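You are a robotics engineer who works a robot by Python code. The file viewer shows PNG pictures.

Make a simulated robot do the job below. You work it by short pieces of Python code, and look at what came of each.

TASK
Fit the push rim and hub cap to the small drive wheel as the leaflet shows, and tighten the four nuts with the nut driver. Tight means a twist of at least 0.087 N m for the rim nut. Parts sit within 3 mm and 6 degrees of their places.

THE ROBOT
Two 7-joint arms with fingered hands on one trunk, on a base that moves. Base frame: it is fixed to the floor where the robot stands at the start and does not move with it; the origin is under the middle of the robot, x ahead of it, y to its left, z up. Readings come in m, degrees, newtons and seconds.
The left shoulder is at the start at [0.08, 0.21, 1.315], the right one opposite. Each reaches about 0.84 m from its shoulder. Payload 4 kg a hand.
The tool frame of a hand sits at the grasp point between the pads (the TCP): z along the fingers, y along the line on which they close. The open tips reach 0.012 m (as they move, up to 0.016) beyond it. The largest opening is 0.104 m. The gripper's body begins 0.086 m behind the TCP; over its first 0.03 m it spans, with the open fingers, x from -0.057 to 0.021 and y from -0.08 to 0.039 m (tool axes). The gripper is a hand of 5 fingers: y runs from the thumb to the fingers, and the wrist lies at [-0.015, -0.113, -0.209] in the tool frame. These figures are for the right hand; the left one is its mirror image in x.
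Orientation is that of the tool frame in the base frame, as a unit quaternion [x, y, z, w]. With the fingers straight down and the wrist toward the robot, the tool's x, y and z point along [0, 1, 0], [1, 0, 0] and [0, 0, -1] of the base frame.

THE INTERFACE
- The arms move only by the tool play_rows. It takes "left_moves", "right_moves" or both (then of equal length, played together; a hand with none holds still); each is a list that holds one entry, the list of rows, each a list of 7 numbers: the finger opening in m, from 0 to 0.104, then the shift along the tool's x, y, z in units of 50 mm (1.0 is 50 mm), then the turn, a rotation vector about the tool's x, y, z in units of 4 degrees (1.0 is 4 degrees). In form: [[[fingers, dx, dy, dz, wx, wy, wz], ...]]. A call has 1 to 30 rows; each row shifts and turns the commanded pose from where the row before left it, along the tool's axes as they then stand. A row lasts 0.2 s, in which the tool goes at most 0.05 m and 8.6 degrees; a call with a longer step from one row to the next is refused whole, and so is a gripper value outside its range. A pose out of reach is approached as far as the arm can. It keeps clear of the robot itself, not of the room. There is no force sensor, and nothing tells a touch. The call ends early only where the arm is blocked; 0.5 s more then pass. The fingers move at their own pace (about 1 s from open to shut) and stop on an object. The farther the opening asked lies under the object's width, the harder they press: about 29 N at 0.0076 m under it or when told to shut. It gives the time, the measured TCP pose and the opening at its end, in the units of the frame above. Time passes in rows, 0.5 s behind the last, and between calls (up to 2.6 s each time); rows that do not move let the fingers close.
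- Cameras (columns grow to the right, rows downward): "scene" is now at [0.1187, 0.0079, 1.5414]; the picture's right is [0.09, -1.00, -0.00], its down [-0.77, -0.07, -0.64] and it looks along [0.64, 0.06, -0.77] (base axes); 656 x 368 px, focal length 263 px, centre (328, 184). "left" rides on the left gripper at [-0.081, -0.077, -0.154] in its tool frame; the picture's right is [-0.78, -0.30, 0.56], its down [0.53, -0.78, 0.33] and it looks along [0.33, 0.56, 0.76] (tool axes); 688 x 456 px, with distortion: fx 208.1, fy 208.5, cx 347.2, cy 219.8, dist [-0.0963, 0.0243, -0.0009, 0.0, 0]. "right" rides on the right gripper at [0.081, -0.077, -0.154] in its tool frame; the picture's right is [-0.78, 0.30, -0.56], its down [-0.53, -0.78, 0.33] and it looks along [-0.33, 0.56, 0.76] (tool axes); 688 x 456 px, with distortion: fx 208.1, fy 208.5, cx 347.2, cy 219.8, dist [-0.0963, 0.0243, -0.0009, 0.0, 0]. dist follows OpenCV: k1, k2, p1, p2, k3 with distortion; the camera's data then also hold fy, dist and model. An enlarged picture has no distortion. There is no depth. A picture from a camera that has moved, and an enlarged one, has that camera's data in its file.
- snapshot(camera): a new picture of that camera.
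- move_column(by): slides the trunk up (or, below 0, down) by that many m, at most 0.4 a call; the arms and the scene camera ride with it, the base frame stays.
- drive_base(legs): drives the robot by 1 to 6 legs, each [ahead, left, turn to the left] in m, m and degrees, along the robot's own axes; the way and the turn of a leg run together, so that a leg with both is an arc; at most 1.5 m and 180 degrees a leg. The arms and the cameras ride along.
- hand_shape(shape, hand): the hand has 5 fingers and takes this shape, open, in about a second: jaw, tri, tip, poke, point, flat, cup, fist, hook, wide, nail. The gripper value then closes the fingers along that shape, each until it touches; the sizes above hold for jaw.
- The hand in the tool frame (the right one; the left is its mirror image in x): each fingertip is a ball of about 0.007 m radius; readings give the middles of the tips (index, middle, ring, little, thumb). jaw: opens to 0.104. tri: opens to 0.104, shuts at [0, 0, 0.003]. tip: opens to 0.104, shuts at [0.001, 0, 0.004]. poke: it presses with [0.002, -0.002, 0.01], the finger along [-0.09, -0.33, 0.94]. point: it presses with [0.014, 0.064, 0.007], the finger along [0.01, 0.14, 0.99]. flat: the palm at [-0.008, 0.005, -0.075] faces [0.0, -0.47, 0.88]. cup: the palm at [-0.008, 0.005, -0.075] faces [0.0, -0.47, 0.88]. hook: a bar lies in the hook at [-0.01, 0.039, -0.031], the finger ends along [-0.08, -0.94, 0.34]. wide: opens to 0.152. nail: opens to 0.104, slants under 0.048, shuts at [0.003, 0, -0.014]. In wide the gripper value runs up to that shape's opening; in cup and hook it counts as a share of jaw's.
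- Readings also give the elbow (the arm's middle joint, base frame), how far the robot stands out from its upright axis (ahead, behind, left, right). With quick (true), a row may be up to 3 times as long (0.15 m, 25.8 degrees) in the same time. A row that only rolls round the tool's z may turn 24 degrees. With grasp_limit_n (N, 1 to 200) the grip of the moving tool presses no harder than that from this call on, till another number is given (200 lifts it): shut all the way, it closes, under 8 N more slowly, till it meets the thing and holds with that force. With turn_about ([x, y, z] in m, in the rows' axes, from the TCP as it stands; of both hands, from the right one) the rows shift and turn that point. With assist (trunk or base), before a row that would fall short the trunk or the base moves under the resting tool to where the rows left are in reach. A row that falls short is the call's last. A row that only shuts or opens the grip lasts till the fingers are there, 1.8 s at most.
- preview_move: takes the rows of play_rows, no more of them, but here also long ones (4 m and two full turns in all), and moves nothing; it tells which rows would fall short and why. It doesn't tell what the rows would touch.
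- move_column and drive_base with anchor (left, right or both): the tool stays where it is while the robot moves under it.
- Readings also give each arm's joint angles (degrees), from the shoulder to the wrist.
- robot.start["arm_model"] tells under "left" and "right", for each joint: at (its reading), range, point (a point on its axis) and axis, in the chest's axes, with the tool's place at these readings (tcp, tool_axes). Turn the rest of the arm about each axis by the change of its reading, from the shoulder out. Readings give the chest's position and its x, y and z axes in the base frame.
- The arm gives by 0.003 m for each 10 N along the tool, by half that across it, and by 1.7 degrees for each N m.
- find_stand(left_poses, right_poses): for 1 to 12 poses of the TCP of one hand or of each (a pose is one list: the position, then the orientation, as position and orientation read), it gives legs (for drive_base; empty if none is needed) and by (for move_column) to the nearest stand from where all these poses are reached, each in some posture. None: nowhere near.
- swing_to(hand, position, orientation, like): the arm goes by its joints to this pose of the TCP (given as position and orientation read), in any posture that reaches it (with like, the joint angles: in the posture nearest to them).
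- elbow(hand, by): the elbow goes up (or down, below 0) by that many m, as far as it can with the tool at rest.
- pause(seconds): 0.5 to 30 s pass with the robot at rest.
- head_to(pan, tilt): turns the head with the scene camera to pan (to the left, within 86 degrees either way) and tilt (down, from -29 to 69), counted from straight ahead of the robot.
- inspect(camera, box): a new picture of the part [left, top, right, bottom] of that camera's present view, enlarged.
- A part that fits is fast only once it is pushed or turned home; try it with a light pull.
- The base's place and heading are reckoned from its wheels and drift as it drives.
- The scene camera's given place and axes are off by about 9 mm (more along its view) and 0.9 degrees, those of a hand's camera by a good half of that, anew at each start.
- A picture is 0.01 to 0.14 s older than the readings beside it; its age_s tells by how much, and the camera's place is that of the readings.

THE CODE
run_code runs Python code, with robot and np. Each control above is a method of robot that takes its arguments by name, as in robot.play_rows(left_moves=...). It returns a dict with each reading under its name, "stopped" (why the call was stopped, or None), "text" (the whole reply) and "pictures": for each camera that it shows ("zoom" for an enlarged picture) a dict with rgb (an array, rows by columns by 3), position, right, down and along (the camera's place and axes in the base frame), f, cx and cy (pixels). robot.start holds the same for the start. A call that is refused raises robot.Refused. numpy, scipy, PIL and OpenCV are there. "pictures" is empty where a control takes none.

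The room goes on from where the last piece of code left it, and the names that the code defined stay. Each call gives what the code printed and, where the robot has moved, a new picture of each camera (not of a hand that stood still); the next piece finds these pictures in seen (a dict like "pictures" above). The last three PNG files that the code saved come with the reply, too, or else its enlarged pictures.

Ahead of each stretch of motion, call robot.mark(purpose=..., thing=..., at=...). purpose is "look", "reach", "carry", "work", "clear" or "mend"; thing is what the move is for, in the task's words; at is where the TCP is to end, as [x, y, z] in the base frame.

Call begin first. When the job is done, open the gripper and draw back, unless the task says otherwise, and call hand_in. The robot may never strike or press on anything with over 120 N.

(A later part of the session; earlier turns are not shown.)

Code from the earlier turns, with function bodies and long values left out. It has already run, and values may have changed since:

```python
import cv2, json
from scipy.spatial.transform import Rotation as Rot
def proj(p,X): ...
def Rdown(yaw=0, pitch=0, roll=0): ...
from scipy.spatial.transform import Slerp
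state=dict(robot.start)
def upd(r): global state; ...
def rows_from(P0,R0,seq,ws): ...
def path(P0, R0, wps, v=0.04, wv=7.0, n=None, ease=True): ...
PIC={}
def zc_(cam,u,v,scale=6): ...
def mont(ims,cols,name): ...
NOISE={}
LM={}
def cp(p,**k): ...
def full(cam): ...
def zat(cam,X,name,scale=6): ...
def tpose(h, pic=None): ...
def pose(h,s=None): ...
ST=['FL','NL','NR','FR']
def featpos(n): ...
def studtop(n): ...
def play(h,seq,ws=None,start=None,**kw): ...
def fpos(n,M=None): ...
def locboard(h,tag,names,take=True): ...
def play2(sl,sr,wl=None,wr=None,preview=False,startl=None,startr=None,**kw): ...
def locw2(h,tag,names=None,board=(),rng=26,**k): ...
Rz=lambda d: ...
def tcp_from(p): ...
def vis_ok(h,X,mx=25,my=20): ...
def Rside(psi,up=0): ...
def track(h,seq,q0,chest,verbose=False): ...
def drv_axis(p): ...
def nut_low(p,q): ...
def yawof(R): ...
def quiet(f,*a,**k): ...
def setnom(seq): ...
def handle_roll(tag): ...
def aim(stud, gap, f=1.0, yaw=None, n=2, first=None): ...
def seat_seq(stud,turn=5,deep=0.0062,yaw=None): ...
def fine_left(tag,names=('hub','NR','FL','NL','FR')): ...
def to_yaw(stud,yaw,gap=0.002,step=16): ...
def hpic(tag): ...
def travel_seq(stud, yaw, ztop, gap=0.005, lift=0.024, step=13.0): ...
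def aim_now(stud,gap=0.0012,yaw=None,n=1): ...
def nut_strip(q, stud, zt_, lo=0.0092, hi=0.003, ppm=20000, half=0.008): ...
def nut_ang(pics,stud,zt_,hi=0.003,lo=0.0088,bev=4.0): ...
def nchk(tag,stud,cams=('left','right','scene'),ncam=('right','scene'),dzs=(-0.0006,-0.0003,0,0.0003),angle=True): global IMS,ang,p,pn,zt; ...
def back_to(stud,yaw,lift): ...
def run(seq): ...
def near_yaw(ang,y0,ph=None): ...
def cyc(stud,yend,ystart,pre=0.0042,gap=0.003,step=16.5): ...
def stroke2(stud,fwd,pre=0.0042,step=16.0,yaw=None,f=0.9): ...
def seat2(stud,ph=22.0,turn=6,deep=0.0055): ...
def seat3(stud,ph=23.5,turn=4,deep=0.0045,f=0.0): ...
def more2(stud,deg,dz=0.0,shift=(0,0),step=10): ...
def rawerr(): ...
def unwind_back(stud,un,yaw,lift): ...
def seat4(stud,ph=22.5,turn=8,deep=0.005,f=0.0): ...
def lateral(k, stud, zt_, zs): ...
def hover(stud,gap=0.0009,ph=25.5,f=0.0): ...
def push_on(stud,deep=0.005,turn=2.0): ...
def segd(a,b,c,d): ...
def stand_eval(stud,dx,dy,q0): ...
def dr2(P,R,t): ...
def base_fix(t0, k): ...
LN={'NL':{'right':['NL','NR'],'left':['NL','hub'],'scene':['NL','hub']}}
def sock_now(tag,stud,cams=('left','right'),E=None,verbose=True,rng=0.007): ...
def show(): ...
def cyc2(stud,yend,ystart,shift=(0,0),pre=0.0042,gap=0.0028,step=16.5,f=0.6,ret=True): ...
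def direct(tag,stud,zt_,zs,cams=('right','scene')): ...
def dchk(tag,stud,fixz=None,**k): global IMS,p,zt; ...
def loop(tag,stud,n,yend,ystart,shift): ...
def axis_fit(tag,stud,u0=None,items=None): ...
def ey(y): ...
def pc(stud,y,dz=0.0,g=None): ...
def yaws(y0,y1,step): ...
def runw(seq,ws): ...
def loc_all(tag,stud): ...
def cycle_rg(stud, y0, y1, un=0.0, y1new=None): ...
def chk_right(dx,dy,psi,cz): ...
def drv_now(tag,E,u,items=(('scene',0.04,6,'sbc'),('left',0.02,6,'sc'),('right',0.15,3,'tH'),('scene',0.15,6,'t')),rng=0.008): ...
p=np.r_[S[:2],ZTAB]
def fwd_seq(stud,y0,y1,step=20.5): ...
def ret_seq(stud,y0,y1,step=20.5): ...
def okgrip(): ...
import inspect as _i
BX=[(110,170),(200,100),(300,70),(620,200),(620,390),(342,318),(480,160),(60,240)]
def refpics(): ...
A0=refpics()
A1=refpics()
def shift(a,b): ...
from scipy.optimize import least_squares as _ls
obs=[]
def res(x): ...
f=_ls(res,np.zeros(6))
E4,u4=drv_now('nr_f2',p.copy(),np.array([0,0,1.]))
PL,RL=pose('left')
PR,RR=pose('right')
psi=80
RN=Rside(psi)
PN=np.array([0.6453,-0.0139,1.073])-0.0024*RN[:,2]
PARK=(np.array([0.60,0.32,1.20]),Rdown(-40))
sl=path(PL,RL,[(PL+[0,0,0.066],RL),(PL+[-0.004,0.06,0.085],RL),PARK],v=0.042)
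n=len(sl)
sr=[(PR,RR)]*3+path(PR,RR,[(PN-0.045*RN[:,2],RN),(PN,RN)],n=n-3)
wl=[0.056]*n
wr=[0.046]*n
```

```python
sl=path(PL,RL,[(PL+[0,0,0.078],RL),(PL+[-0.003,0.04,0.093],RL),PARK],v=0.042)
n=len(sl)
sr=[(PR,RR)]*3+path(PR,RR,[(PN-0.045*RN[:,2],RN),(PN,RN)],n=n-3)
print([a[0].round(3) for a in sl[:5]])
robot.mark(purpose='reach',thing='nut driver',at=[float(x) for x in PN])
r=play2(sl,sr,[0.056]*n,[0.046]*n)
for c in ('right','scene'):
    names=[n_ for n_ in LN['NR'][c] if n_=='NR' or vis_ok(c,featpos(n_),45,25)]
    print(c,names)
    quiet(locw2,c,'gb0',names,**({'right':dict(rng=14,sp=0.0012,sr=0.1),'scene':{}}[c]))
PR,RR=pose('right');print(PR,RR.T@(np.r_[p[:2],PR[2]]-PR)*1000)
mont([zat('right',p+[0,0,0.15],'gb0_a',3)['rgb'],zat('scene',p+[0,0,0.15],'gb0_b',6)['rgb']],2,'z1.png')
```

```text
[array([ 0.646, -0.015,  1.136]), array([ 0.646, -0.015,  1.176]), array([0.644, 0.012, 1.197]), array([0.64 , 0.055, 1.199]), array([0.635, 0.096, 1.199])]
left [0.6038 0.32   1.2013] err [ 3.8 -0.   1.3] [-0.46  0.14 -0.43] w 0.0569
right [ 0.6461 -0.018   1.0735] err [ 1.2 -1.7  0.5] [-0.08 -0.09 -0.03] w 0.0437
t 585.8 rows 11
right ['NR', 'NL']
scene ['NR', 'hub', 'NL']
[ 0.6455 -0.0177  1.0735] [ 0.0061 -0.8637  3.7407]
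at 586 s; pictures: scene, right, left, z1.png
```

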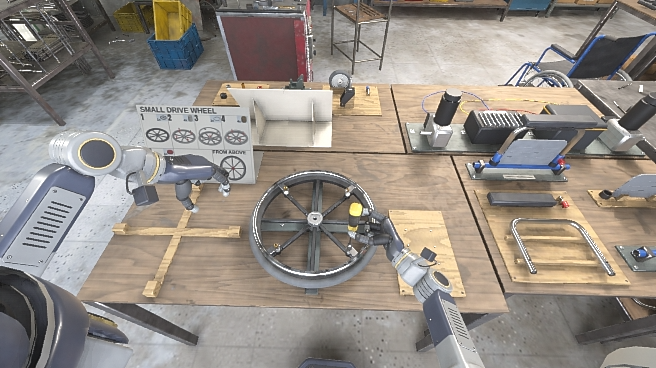

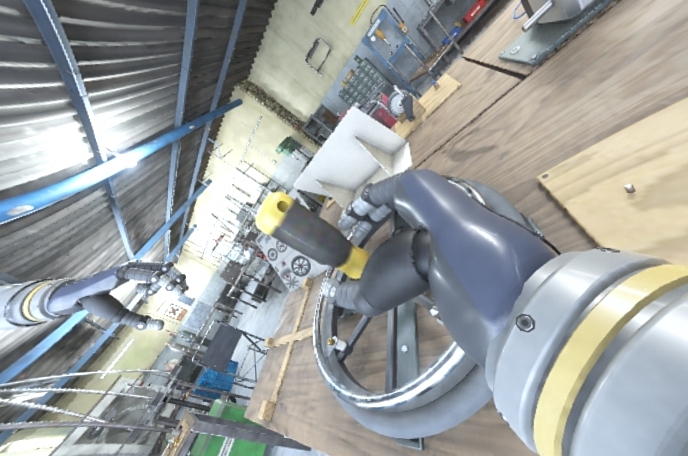

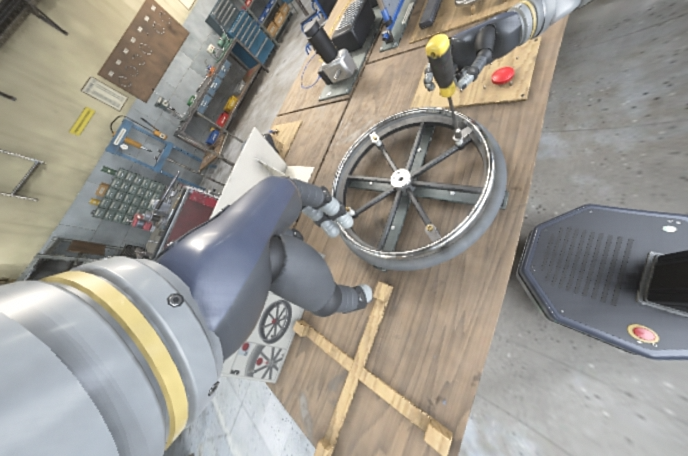

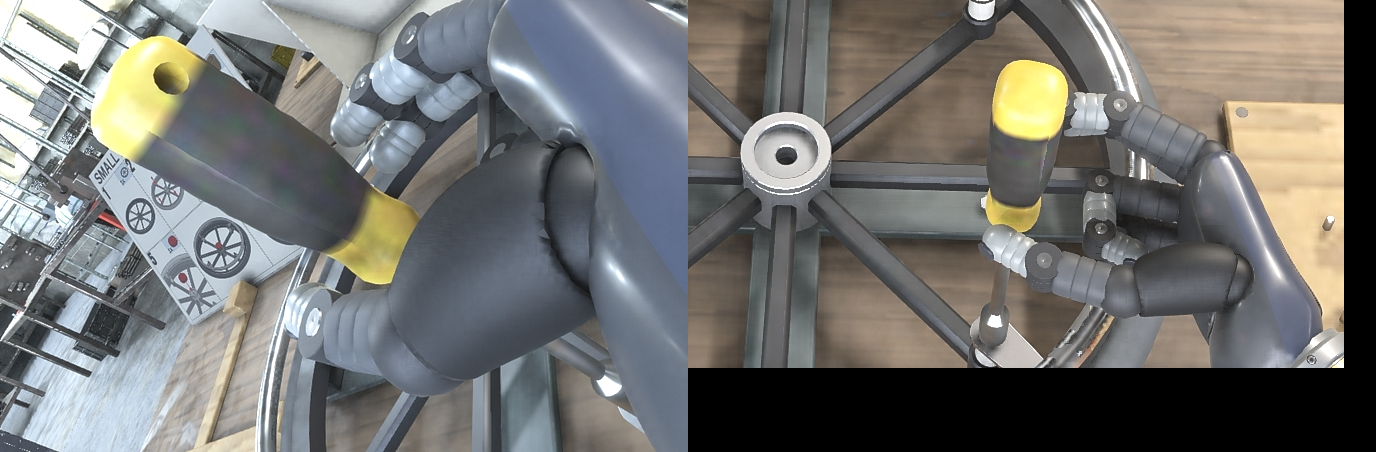

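```python
PR,RR=pose('right');Pg=PR+RR@np.array([0,-0.0006,0.0013])
r=play('right',[(Pg,RR),(Pg,RR)],[0.036,0.0],grasp_limit_n=20)
print(state['right_width'],state['right_fingertips'],state['t'])
for c in ('right','scene'):
    names=[n_ for n_ in LN['NR'][c] if n_=='NR' or vis_ok(c,featpos(n_),45,25)]
    quiet(locw2,c,'gb1',names,**({'right':dict(rng=14,sp=0.0012,sr=0.1),'scene':{}}[c]))
E4,u4=drv_now('gb1',p.copy(),np.array([0,0,1.]),items=(('scene',0.04,6,'sbc'),('left',0.06,6,'sb'),('right',0.19,3,'H'),('scene',0.15,6,'t')))
```

```text
0.02 [[0.0081, 0.0177, 0.0032], [-0.0089, 0.017, 0.0035], [-0.0255, -0.0069, -0.0602], [-0.0356, -0.0074, -0.0655], [-0.0001, -0.0169, 0.0034]] 587.5
edgefit n 62 / 82 mad px 0.26
E [ 0.6457 -0.0138  0.9219] u [0.0056 0.0013 1.    ] sd [0.24 0.22 0.45] [0.0109 0.0111] dr [0. 0. 0.]
in right [0.  1.4 1.6] at left tips [-225.6  249.3    2.6] socket [ 0.5  0.  -8.4] tilt [0.32 0.07]
at 587 s; pictures: scene, right, z2.png
```

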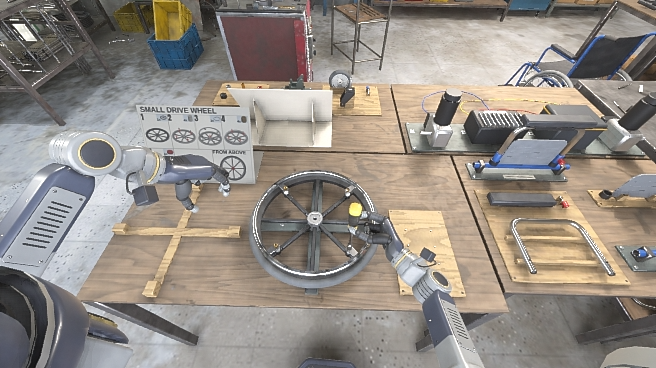

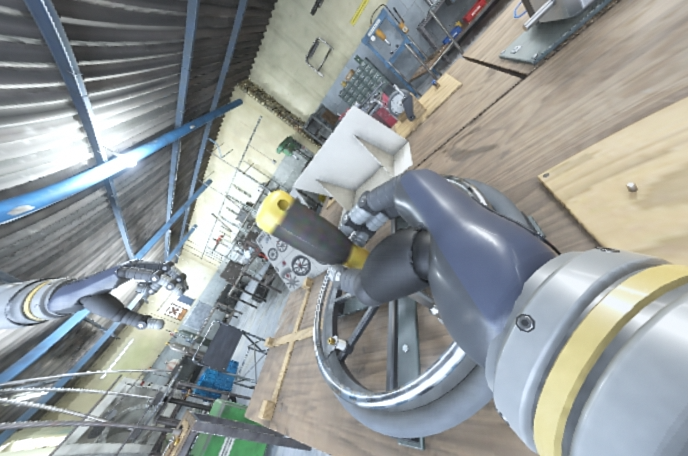

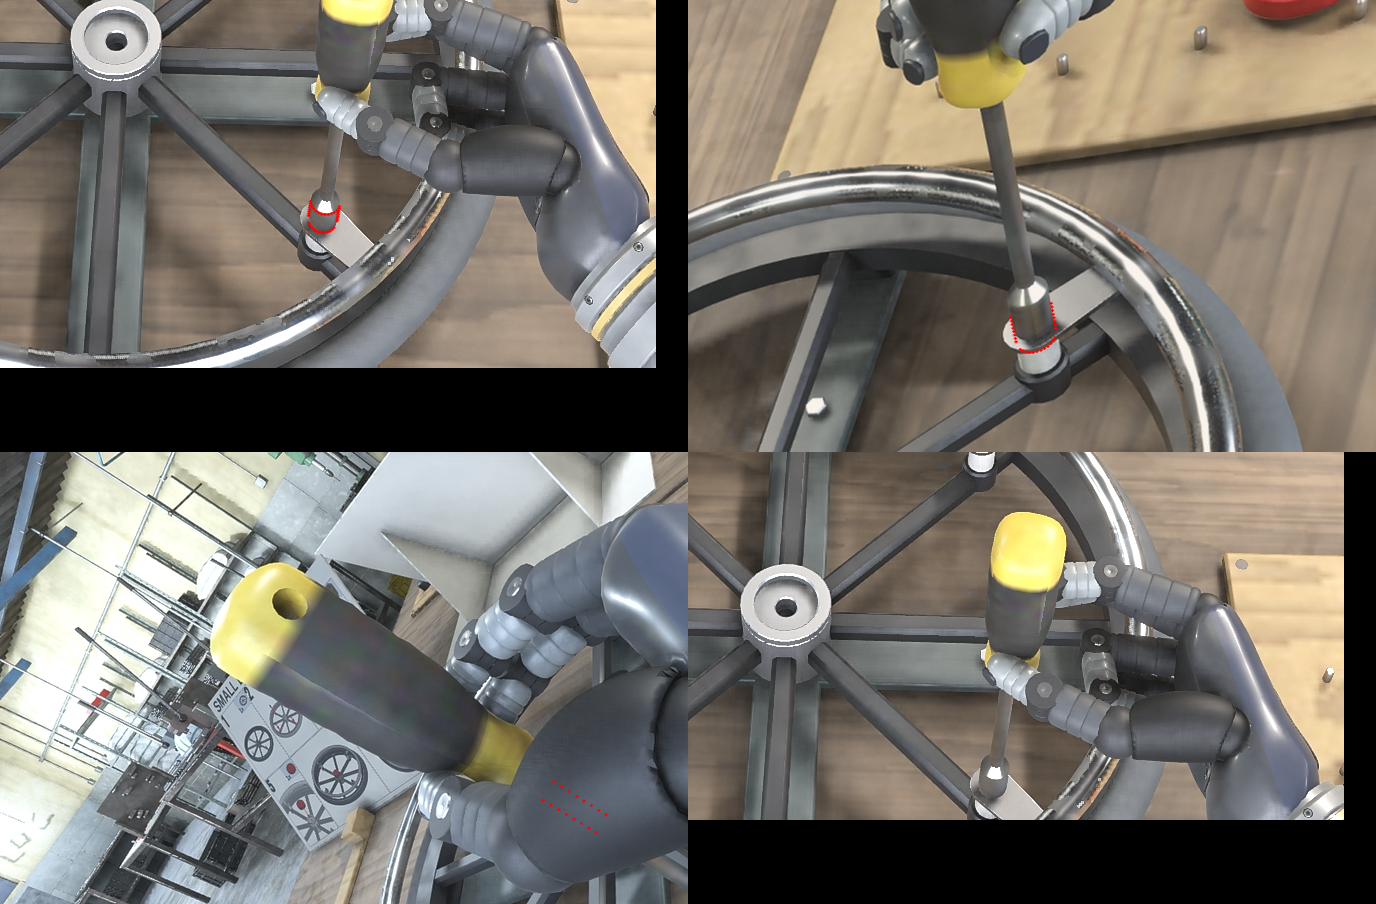

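```python
PR,RR=pose('right')
PG0=np.array([0.7637,-0.4211,0.8642]);RG0=Rdown(-88.7)
sp=Slerp([0,1],Rot.from_matrix(np.array([RR,RG0])))
PA=PG0+[0,0,0.165+0.035]
wps=[(PR+[0,0,0.04],RR),(np.array([0.70,-0.22,1.12]),sp(0.4).as_matrix()),(PA,RG0)]
seq=[(PR+[0,0,0.004],RR),(PR+[0,0,0.014],RR)]+path(PR+[0,0,0.014],RR,wps,v=0.04,wv=7.5)
for P_,R_ in seq:print(P_.round(3),(P_-0.15*R_[:,0]).round(3))
ch=np.array(state['chest position'])
Q,bad,dq,mar=track('right',seq,state['right_joint angles'],ch);print(bad,dq.round(1),mar.round(0),Q[-1].round(0))
r=robot.preview_move(right_moves=[rows_from(PR,RR,seq,[0.0]*len(seq))]);print(r['text'])
```

```text
[ 0.645 -0.015  1.077] [ 0.645 -0.015  0.927]
[ 0.645 -0.015  1.087] [ 0.645 -0.015  0.937]
[ 0.645 -0.015  1.111] [ 0.645 -0.015  0.961]
[ 0.647 -0.024  1.115] [ 0.636 -0.034  0.966]
[ 0.654 -0.052  1.117] [ 0.629 -0.071  0.971]
[ 0.665 -0.091  1.119] [ 0.626 -0.118  0.976]
[ 0.677 -0.136  1.119] [ 0.624 -0.17   0.983]
[ 0.689 -0.18   1.12 ] [ 0.622 -0.219  0.991]
[ 0.699 -0.215  1.12 ] [ 0.619 -0.258  1.   ]
[ 0.707 -0.243  1.119] [ 0.614 -0.288  1.01 ]
[ 0.714 -0.269  1.117] [ 0.61  -0.314  1.02 ]
[ 0.722 -0.294  1.114] [ 0.607 -0.338  1.028]
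[ 0.729 -0.318  1.108] [ 0.605 -0.36   1.037]
[ 0.736 -0.341  1.102] [ 0.603 -0.378  1.044]
[ 0.743 -0.362  1.095] [ 0.604 -0.394  1.05 ]
[ 0.75  -0.382  1.086] [ 0.605 -0.407  1.056]
[ 0.756 -0.401  1.077] [ 0.608 -0.416  1.06 ]
[ 0.761 -0.414  1.069] [ 0.611 -0.422  1.063]
[ 0.764 -0.421  1.064] [ 0.614 -0.425  1.064]
0 [ 6.7 12.6 10.6  9.9 18.7 13.3 19.3] [ 56.  52.  73.  42.  45.  41. 103.] [ -3.  53.  46.  44. -69. -71.  69.]
every row is in reach
right fingertips at the last pose, as now bent (base frame): [[0.773, -0.441, 1.059], [0.756, -0.441, 1.059], [0.739, -0.417, 1.123], [0.728, -0.416, 1.129], [0.764, -0.406, 1.06]]
at 587 s; pictures: scene
```

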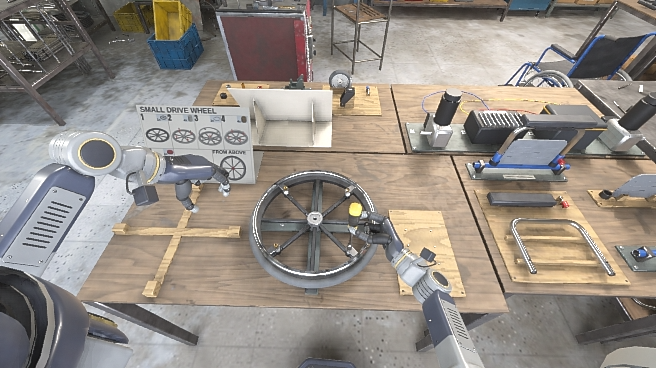

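```python
robot.mark(purpose='carry',thing='nut driver',at=[float(x) for x in PG0])
r=play('right',seq[:3],[0.0]*3)
print(state['right_width'],state['right_fingertips'],pose('right')[0],state['t'])
mont([zat('scene',p+[0,0,0.02],'gb2_a',6)['rgb'],zat('left',p+[0,0,0.02],'gb2_b',6)['rgb']],2,'z1.png')
```

```text
0.0198 [[0.0082, 0.0168, 0.0044], [-0.0079, 0.0172, 0.0034], [-0.0253, -0.0048, -0.0653], [-0.0365, -0.0057, -0.07], [-0.001, -0.0171, 0.0037]] [ 0.6448 -0.0174  1.1119] 588.5
at 589 s; pictures: scene, right, z1.png
```

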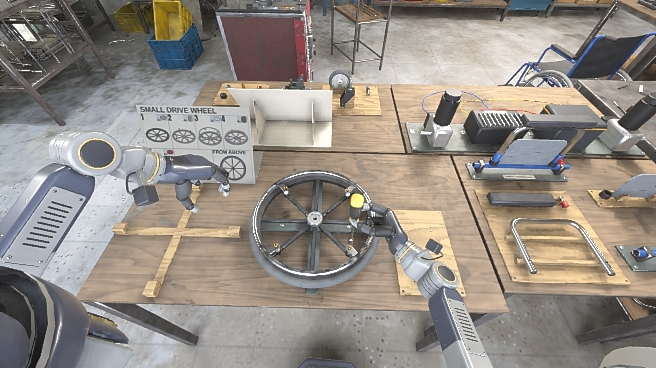

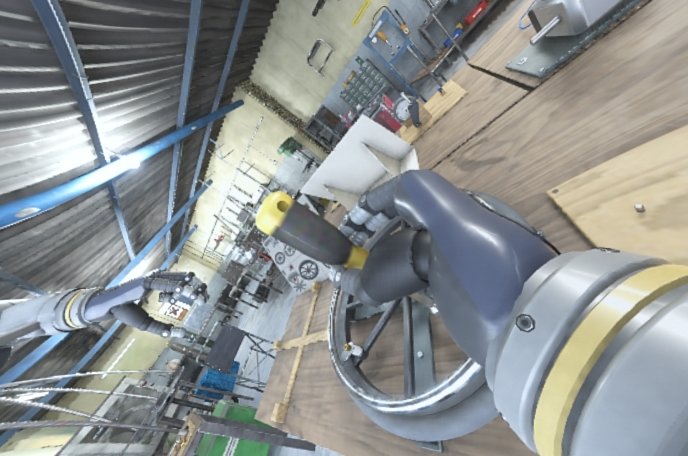

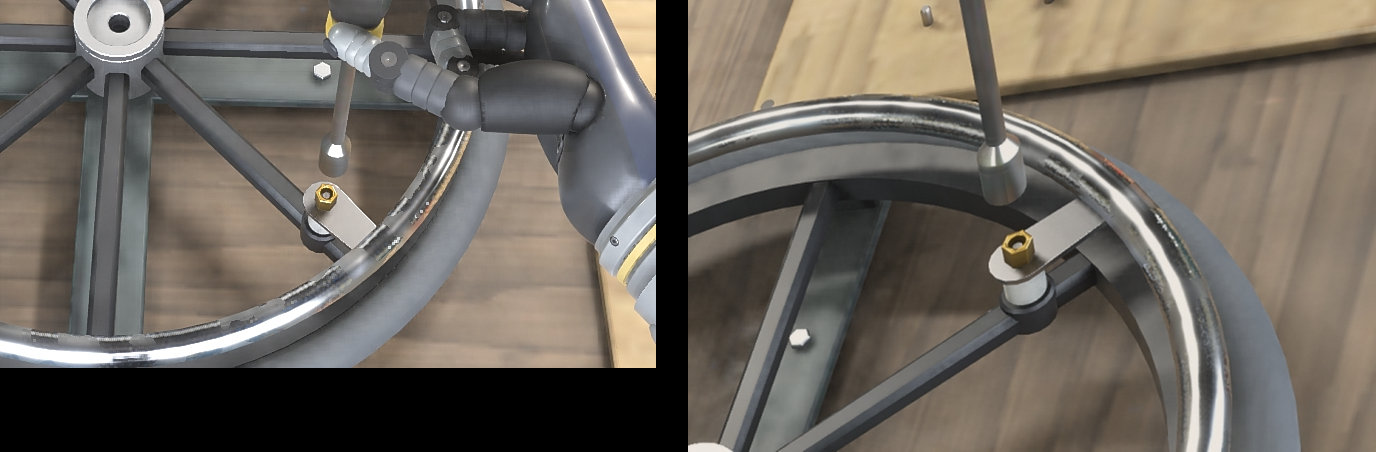

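```python
ims=[]
for c in ('scene','left'):
    for n_ in ('FL','NL','NR','FR'):
        q=zat(c,studtop(n_),f'gb3_{c}_{n_}',6);uv=proj(cp(q),studtop(n_)-[0,0,0.005]);u,v=int(uv[0]),int(uv[1])
        im=np.pad(q['rgb'],((60,60),(60,60),(0,0)))[v:v+120,u:u+120]
        ims.append(cv2.resize(im,None,fx=3.5,fy=3.5,interpolation=cv2.INTER_CUBIC))
mont(ims,4,'z1.png')
```

```text
at 589 s; pictures: z1.png
```

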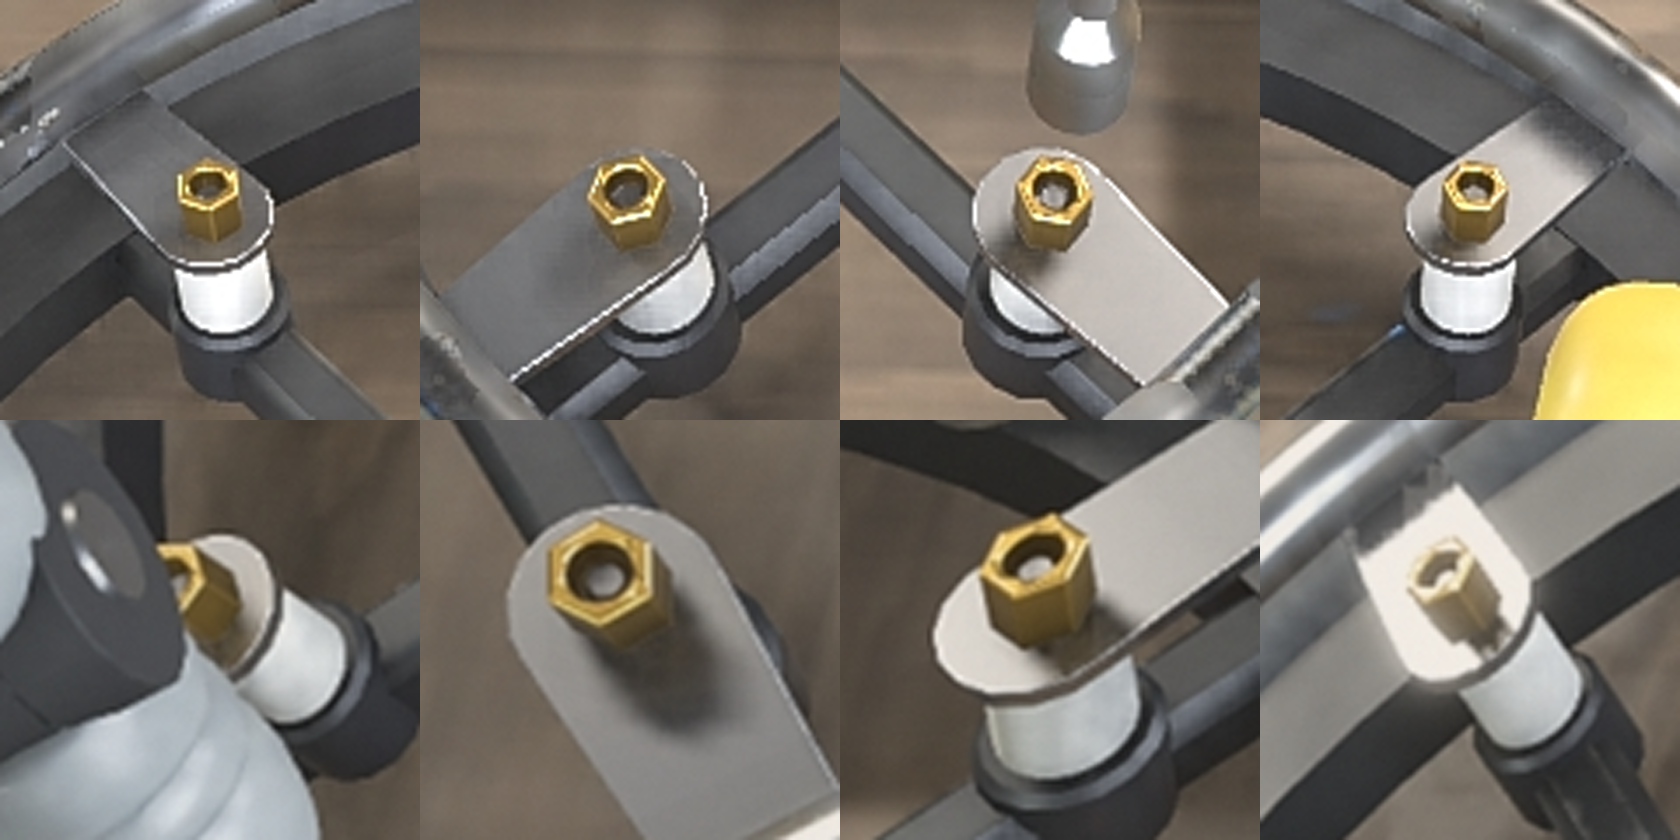

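```python
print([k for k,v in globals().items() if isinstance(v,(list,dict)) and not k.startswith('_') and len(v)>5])
seen_t={}
for k,q in PIC.items():
    if isinstance(q,dict) and q.get('cam')=='left' and q.get('t',0)>250:seen_t.setdefault(q['t'],[]).append(k)
for t in sorted(seen_t):
    k=seen_t[t][0];P_,R_=tpose('left',k);Pr,Rr=tcp_from(PIC[k])
    d={n_:np.linalg.norm(P_[:2]-studtop(n_)[:2]) for n_ in ST};n_=min(d,key=d.get)
    if d[n_]<0.01 and P_[2]>1.08:print(t,k,n_,'yaw',round(yawof(R_),2),'raw',round(yawof(Rr),2),'loc' if ('left',t) in NOISE else '', [x for x in seen_t[t] if x.endswith('hb')])
```

```text
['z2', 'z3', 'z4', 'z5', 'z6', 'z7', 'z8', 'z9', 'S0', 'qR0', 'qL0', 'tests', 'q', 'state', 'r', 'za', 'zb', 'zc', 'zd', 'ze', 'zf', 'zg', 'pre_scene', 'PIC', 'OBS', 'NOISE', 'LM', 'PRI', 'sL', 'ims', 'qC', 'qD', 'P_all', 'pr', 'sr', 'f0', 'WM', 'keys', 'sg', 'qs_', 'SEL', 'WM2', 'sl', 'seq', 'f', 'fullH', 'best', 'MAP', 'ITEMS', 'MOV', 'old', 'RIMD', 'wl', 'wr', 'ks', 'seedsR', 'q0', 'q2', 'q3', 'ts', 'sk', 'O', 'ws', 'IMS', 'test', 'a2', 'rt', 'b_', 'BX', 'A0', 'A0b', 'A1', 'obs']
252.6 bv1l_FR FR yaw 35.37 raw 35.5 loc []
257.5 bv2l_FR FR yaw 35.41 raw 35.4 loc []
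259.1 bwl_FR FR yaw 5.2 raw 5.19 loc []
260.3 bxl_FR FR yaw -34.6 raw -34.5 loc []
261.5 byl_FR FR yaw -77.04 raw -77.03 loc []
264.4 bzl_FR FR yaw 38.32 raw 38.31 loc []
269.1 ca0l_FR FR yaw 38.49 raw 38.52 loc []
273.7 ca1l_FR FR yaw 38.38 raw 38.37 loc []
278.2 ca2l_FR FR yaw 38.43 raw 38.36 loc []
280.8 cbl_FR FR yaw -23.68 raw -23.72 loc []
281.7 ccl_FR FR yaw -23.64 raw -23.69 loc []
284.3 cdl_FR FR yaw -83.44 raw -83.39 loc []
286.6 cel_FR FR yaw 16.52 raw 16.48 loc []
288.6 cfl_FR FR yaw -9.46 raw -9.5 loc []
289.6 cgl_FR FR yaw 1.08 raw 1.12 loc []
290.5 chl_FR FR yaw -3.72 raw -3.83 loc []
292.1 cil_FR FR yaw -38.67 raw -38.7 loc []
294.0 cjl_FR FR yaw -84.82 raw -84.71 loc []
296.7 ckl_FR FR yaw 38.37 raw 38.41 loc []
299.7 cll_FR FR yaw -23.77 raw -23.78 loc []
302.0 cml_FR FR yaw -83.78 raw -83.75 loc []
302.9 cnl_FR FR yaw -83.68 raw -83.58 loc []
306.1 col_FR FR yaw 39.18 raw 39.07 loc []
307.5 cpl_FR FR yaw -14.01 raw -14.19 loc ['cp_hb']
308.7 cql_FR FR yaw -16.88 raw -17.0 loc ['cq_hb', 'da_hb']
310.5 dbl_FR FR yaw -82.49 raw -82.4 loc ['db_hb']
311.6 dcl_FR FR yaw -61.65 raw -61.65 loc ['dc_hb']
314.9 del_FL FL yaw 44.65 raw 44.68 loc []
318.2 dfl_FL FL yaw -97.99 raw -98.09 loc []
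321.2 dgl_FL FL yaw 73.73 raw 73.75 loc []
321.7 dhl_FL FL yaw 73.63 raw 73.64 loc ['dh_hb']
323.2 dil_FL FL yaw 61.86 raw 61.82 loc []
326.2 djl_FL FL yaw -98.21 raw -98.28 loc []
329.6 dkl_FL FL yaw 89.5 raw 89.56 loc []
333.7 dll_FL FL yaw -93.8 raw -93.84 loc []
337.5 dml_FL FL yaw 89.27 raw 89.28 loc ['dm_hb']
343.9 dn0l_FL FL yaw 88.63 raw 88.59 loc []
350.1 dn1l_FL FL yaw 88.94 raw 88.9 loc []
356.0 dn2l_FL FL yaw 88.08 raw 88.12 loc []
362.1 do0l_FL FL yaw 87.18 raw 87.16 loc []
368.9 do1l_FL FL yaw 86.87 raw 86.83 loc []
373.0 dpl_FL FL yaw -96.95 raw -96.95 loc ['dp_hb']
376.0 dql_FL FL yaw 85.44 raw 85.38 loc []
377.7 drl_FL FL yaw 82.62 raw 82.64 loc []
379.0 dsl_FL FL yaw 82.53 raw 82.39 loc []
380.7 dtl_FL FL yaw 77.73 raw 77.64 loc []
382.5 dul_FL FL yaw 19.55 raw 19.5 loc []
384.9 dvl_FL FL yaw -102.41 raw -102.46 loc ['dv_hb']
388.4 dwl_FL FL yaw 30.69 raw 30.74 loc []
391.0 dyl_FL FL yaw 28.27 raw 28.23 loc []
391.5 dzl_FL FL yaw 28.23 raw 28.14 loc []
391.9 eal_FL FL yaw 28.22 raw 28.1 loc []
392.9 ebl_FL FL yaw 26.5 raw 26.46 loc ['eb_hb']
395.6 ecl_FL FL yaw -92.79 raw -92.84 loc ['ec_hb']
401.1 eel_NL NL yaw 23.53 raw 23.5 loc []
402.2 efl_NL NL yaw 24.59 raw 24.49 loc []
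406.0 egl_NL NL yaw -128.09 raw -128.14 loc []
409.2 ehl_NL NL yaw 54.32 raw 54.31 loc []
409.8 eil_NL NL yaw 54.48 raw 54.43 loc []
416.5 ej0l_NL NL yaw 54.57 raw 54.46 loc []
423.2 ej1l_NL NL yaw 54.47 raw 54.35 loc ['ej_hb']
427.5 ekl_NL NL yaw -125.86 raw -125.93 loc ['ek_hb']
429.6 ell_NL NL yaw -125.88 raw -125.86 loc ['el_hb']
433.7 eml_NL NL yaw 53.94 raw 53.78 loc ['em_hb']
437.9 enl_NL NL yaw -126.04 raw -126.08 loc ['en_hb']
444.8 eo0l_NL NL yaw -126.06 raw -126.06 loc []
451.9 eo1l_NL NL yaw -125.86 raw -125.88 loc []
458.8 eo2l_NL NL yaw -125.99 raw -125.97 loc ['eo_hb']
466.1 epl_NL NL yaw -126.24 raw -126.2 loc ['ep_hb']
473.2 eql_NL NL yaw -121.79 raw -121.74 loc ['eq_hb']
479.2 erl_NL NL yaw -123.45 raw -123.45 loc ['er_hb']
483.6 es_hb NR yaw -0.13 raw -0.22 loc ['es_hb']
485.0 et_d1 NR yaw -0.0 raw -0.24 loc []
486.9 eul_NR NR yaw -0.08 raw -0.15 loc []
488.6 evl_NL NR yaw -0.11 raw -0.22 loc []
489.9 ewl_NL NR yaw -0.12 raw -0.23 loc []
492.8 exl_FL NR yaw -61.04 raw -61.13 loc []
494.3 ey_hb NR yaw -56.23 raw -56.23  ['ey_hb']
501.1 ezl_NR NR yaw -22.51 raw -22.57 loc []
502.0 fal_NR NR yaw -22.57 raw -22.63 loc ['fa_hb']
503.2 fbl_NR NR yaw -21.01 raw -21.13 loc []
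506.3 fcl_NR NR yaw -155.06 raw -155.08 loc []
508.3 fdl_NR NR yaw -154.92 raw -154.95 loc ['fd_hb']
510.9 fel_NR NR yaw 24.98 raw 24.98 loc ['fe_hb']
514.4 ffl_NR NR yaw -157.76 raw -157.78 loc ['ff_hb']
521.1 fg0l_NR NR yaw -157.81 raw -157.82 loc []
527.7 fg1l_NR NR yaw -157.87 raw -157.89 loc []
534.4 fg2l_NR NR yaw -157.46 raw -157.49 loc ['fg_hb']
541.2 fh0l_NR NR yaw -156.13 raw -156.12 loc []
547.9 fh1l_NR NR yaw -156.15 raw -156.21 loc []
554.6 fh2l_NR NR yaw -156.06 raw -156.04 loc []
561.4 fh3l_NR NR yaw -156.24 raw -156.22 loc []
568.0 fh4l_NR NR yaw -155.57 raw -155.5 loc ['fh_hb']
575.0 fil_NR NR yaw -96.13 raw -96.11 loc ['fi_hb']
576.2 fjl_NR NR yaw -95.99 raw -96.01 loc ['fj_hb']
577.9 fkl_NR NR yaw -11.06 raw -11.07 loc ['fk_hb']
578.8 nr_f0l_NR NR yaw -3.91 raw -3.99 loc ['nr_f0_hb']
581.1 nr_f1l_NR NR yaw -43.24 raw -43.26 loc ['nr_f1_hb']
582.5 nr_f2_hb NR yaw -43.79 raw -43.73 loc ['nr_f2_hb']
at 589 s; pictures: none, as the robot has not moved
```

```python
r=play('right',seq[3:],[0.0]*(len(seq)-3),start=seq[2])
print(state['right_width'],state['right_fingertips'],pose('right'),state['t'],state['chest position'])
```

```text
0.0198 [[0.0085, 0.0173, 0.0042], [-0.0079, 0.0172, 0.0034], [-0.025, -0.0041, -0.0664], [-0.0366, -0.0053, -0.0707], [0.001, -0.0167, 0.0027]] (array([ 0.7667, -0.4243,  1.0635]), array([[ 0.9996,  0.0286,  0.0058],
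       [ 0.0286, -0.9996,  0.0032],
       [ 0.0059, -0.003 , -1.    ]])) 592.3 [0.1766, 0.0169, 1.464]
at 592 s; pictures: scene, right
```

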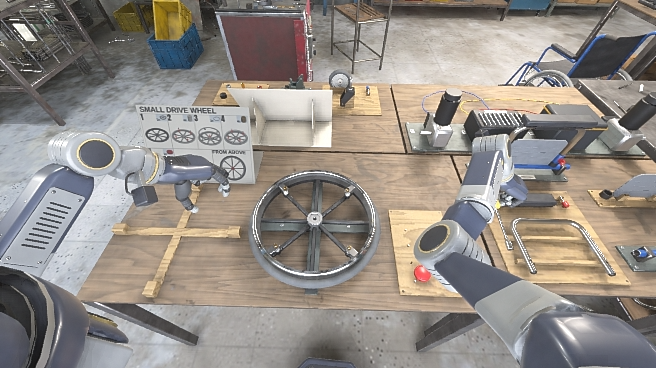

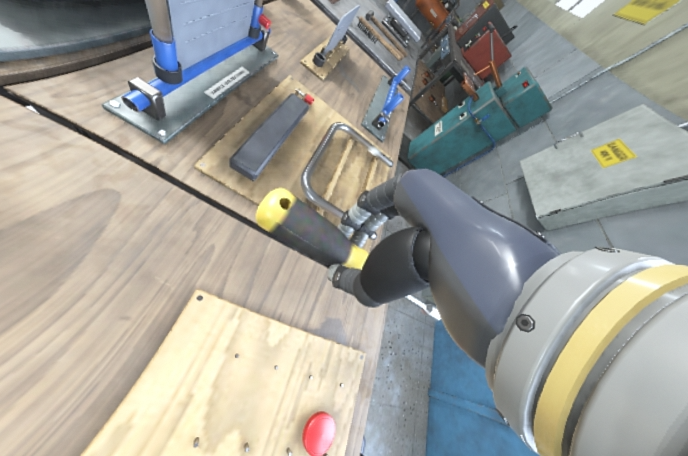

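```python
r=upd(robot.move_column(by=-0.165))
print(state['right_position'],state['left_position'],state['chest position'],state['t'])
print(LM.keys())
for k in LM:print(k,np.round(fpos(k),4),vis_ok('right',fpos(k),45,25),vis_ok('scene',fpos(k),45,25))
```

```text
[0.7655, -0.4239, 0.8981] [0.6024, 0.3191, 1.0359] [0.1764, 0.0165, 1.3018] 594.9
dict_keys(['hub', 'FL', 'FR', 'NL', 'NR', 'boltL', 'boltR', 'bFL', 'bFR', 'bNL', 'bNR', 'sp1', 'sp2', 'sp3', 'n1', 'n2', 'n3', 'n4', 'sp4', 'NLb', 'FLb', 'FRb', 'NRb', 'hubt', 'hFL', 'hFR', 'hNL', 'hNR', 'tRi', 'tRm', 'tLm', 'tLr'])
hub [0.7529 0.1074 0.9139] False True
FL [0.8605 0.2286 0.9053] False True
FR [ 0.8741 -0.0003  0.9053] False True
NL [0.6316 0.215  0.9053] False True
NR [ 0.6453 -0.0139  0.9053] False True
Traceback (most recent call last):
  File "code296", line 4, in <module>
    for k in LM:print(k,np.round(fpos(k),4),vis_ok('right',fpos(k),45,25),vis_ok('scene',fpos(k),45,25))
                                 ~~~~^^^
  File "code38", line 23, in fpos
    return np.array([M[n+'x'],M[n+'y'],M['zB']+(M['nH'] if n[0]=='n' else M['spH'] if n[0]=='s' else 0)])
                     ~^^^^^^^
KeyError: 'boltLx'
at 595 s; pictures: scene, right, left
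```

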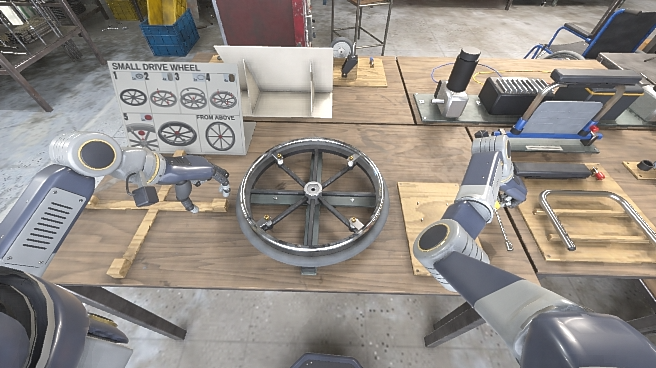

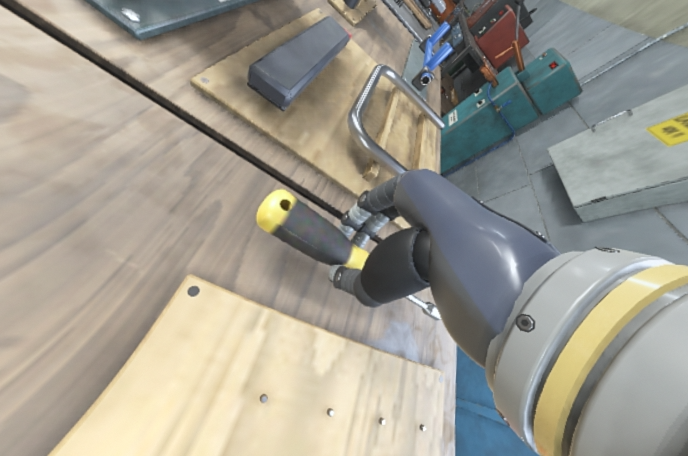

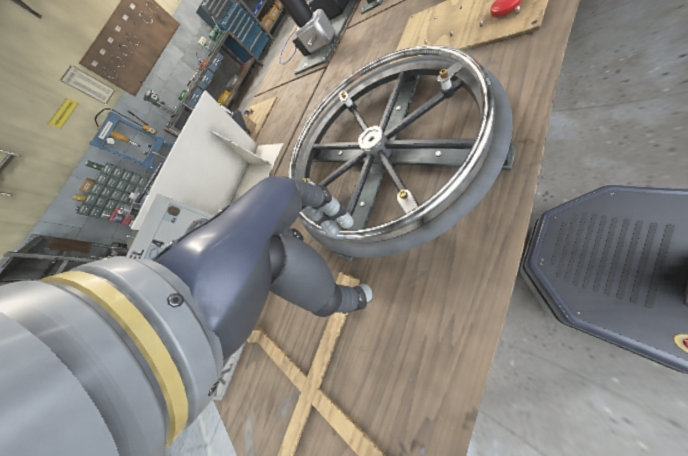

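```python
for n_ in ('bFL','bFR','bNL','bNR'):print(n_,fpos(n_),proj(cp(full('right')),fpos(n_)))
```

```text
bFL [ 0.8394 -0.1681  0.8593] [-18010.5712  22738.7932]
bFR [ 0.8504 -0.3481  0.8593] [194.0889 293.8422]
bNL [ 0.5497 -0.1855  0.8593] [476.6165 868.8847]
bNR [ 0.5604 -0.3654  0.8593] [442.4214 381.6758]
at 595 s; pictures: none, as the robot has not moved
```

```python
locboard('right','gb4',['bFR','bNR'])
quiet(locw2,'scene','gb4',['hub','NR','NL','FL','FR'])
PR,RR=pose('right');print(PR,RR)
Eg=PR+RR@np.array([-0.1505,0,0.003]);ug=RR[:,0]
its=[]
for i,(c,s,z,pa) in enumerate((('scene',0.04,6,'sbc'),('right',0.02,6,'sc'),('right',0.19,3,'H'))):
    zat(c,Eg+s*ug,f'gb4_d{i}',z);its.append((f'gb4_d{i}',pa))
ims=[]
for k,pa in its:
    q=cp(k);im=q['rgb'].copy()
    for s in np.arange(0,0.231,0.01):
        uv=proj(q,Eg+s*ug);cv2.circle(im,(int(uv[0]),int(uv[1])),2,(255,0,0),-1)
    ims.append(im)
mont(ims,2,'z1.png')
```

```text
edgefit n 45 / 48 mad px 0.53
stop ('right', 594.9) corr mm [-1.33  1.4   0.99] deg [ 0.013  0.023 -0.048] sd [0.18 0.17 0.26] [('gb4_bFR', [-3.0, -15.0], 14.0), ('gb4_bNR', [-9.0, -16.0], 9.6)]
[ 0.7652 -0.4224  0.8983] [[ 0.9996  0.0291  0.0057]
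 [ 0.0291 -0.9996  0.0042]
 [ 0.0058 -0.004  -1.    ]]
at 595 s; pictures: z1.png
```

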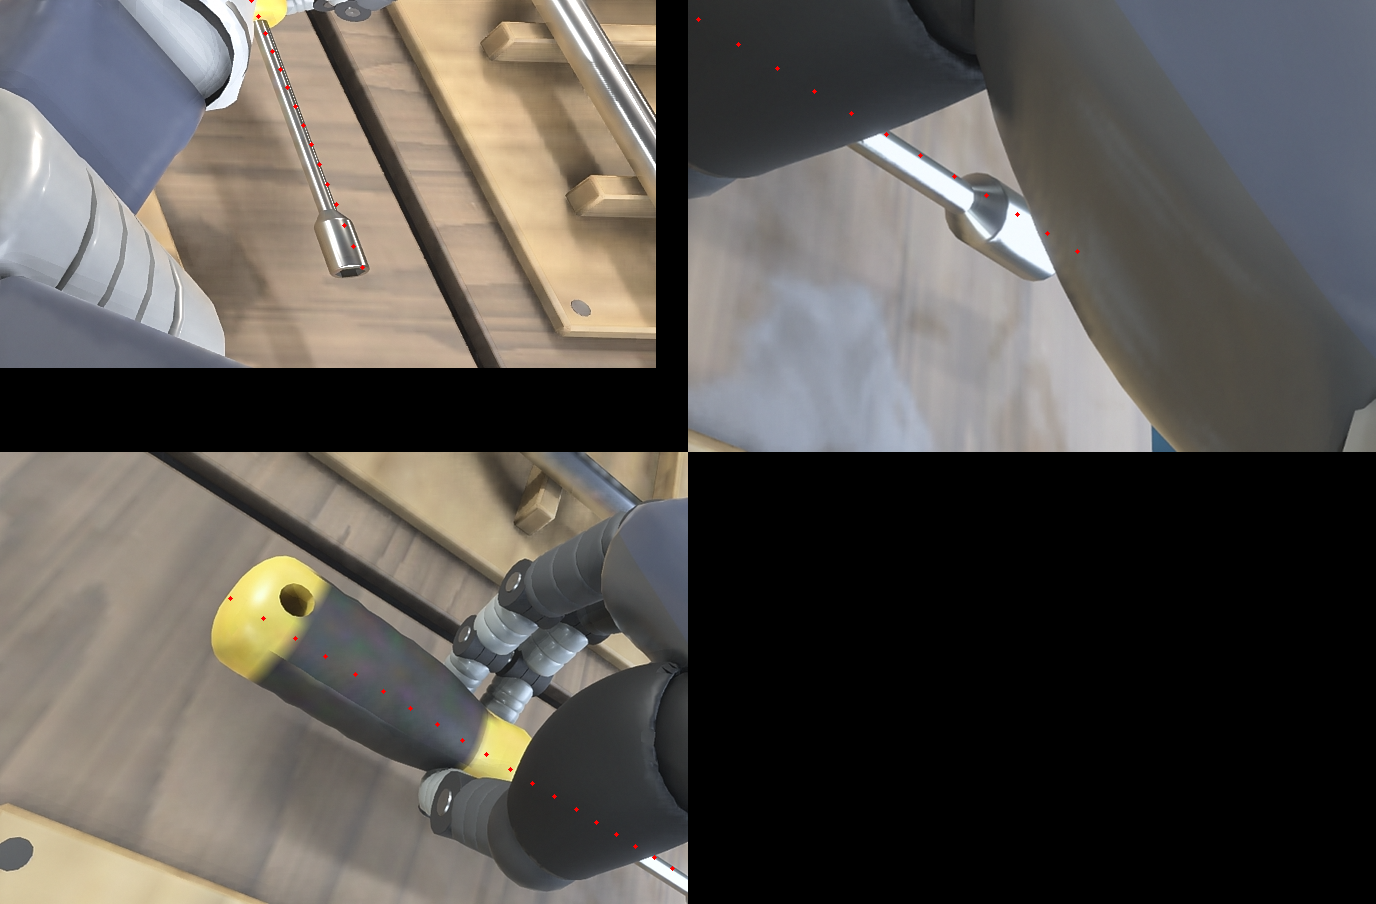

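```python
E1=Eg+[0,0.004,-0.003];u1=(Eg+0.15*ug-E1);u1/=np.linalg.norm(u1)
from scipy.optimize import least_squares as _ls
# hand-picked image points on the axis: (picture, pixel, s or None)
pts=[('gb4_d0',(349,271),0.0),('gb4_d0',(327,210),None),('gb4_d0',(262,22),None),('gb4_d1',(860-688,140),None),('gb4_d1',(965-688,203),None),('gb4_d2',(285,632-452),None)]
def res(x):
    E=x[:3];u=np.r_[1,x[3:5]];u/=np.linalg.norm(u);o=[]
    for i,(k,px,s) in enumerate(pts):
        o+=list(proj(cp(k),E+(x[5+i] if s is None else s)*u)-px)
    Pn=E+u*((PR-E)@u);t=RR.T@(Pn-PR);o+=[t[1]/0.0005,(t[2]-0.003)/0.001,((PR-E)@u-0.151)/0.001,x[5]]
    return np.array(o)
f=_ls(res,np.r_[E1,u1[1:]/u1[0],0,0.03,0.12,0.06,0.03,0.21]);E5=f.x[:3];u5=np.r_[1,f.x[3:5]];u5/=np.linalg.norm(u5);print(E5,u5,f.x[5:],f.fun.round(1))
print('in hand',RR.T@(E5-PR),RR.T@u5)
```

```text
[ 0.6148 -0.4236  0.8907] [0.9995 0.0146 0.0287] [-0.      0.0287  0.1262  0.0641  0.0325  0.2134] [ 1.  -0.2  0.1 -0.1 -4.7  1.8  1.3 -2.1 -0.8  1.2  1.  -1.6 -1.9  0.3 -0.4 -0. ]
in hand [-0.1504 -0.0031  0.0068] [ 0.9996  0.0143 -0.0229]
at 595 s; pictures: none, as the robot has not moved
```

```python
PR,RR=pose('right');Rn=Rz(0.7)@RR
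Pd=PR+np.array([-0.0016,-0.0002,-0.0325])
seq=[(PR+(Pd-PR)*s,Rn) for s in (0.35,0.72,0.92,1.0)]
r=play('right',seq+[seq[-1]],[0.0]*5)
print(state['right_width'],state['right_fingertips'],state['right_position'])
locboard('right','gb5',['bFR','bNR']);PR,RR=pose('right');print(PR-Pd)
mont([zat('scene',np.array([0.68,-0.424,0.86]),'gb5_a',6)['rgb'],zat('right',np.array([0.80,-0.42,0.863]),'gb5_b',3)['rgb'],zat('right',np.array([0.635,-0.425,0.858]),'gb5_c',6)['rgb']],2,'z1.png')
```

```text
0.0194 [[0.0085, 0.0173, 0.0042], [-0.0092, 0.0167, 0.0036], [-0.025, -0.0041, -0.0664], [-0.0366, -0.0053, -0.0707], [0.0, -0.017, 0.0027]] [0.7637, -0.4247, 0.8648]
edgefit n 42 / 48 mad px 0.63
stop ('right', 596.0) corr mm [-1.02  0.68 -0.86] deg [ 0.007 -0.011 -0.036] sd [0.16 0.14 0.24] [('gb5_bFR', [-6.0, -11.0], 14.0), ('gb5_bNR', [2.0, -11.0], 10.4)]
[-0.0003 -0.0001 -0.0001]
at 596 s; pictures: scene, right, z1.png
```

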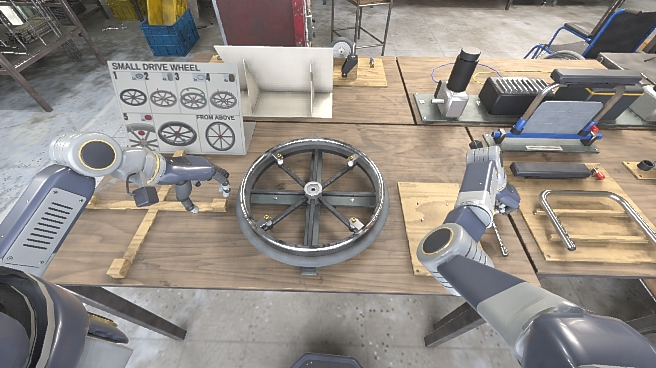

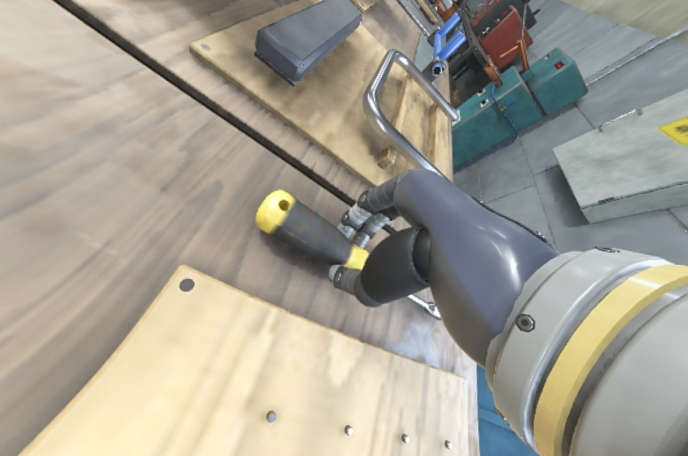

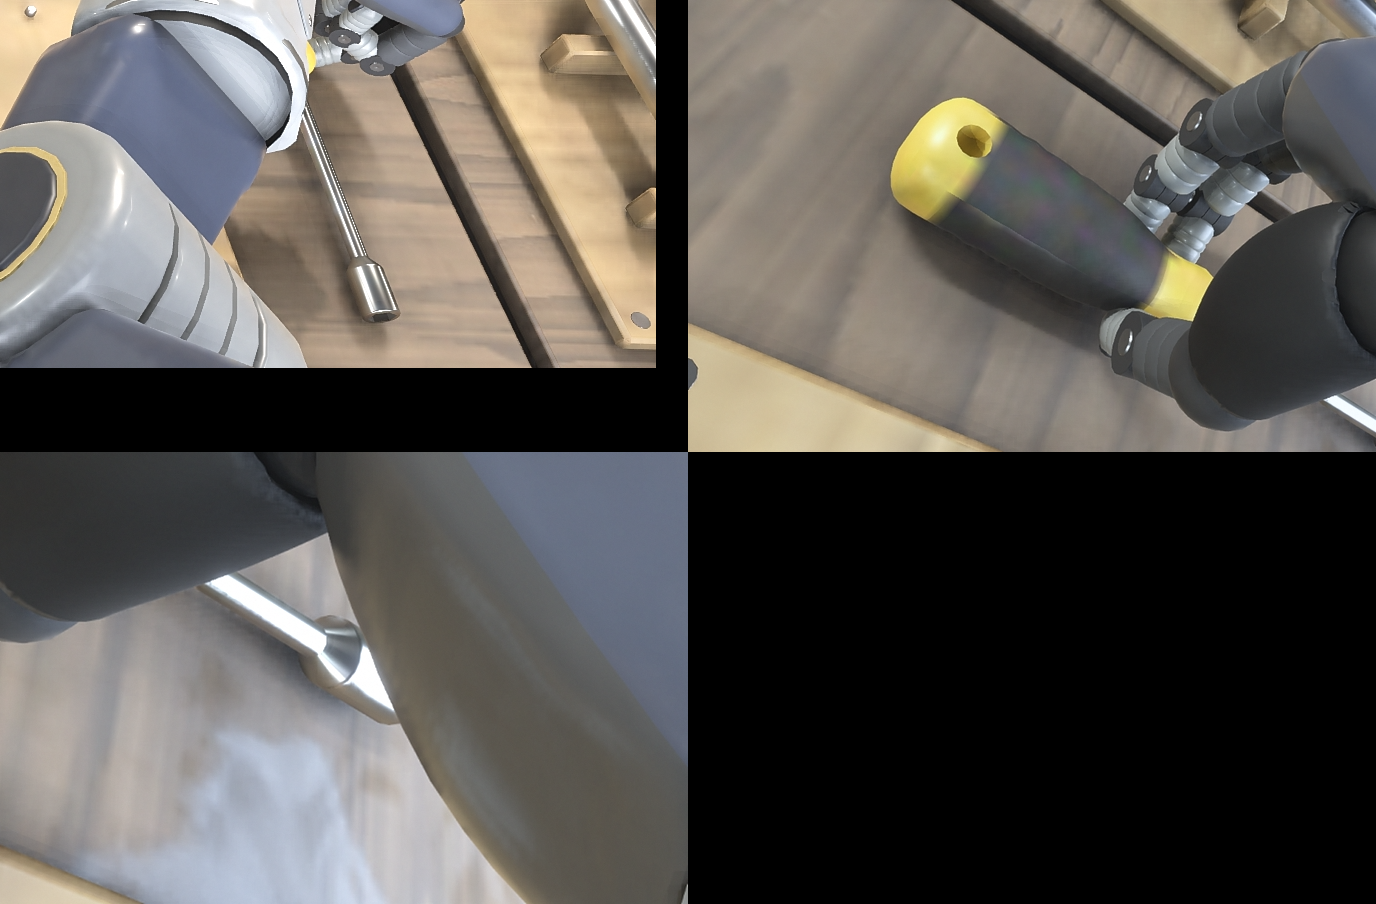

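```python
print([ (k,PIC[k].get('cam'),PIC[k].get('t')) for k in PIC if 'cap' in k])
C0=np.array([0.61,-0.25,0.87])
quiet(locw2,'left','cp0',['hub','NR','NL','FR'],rng=30,sp=0.002,sr=0.2)
zat('left',C0,'cp0_cap',6)
ks=[k for k in PIC if 'cap' in k]
ims=[]
for k in ks:
    q=cp(k);uv=proj(q,C0);u,v=int(uv[0]),int(uv[1]);h=int(q['f']*0.05/np.linalg.norm(q['position']-C0))
    im=np.pad(q['rgb'],((400,400),(400,400),(0,0)))[v+400-h:v+400+h,u+400-h:u+400+h]
    im=cv2.resize(im,(480,480),interpolation=cv2.INTER_CUBIC);cv2.putText(im,k,(5,20),0,0.6,(0,255,255),2);ims.append(im)
mont(ims,4,'z1.png')
a=zc_('scene',143,132,6);b=zc_('scene',195,132,6)
mont([a['rgb'],b['rgb']],2,'z2.png')
```

```text
[('Ws_cap', 'scene', 60.6), ('g_cap', 'right', 88.1), ('aa_cap', 'right', 125.4), ('ai_cap', 'right', 144.4), ('aps_cap', 'scene', 160.0)]
at 596 s; pictures: z1.png, z2.png
```

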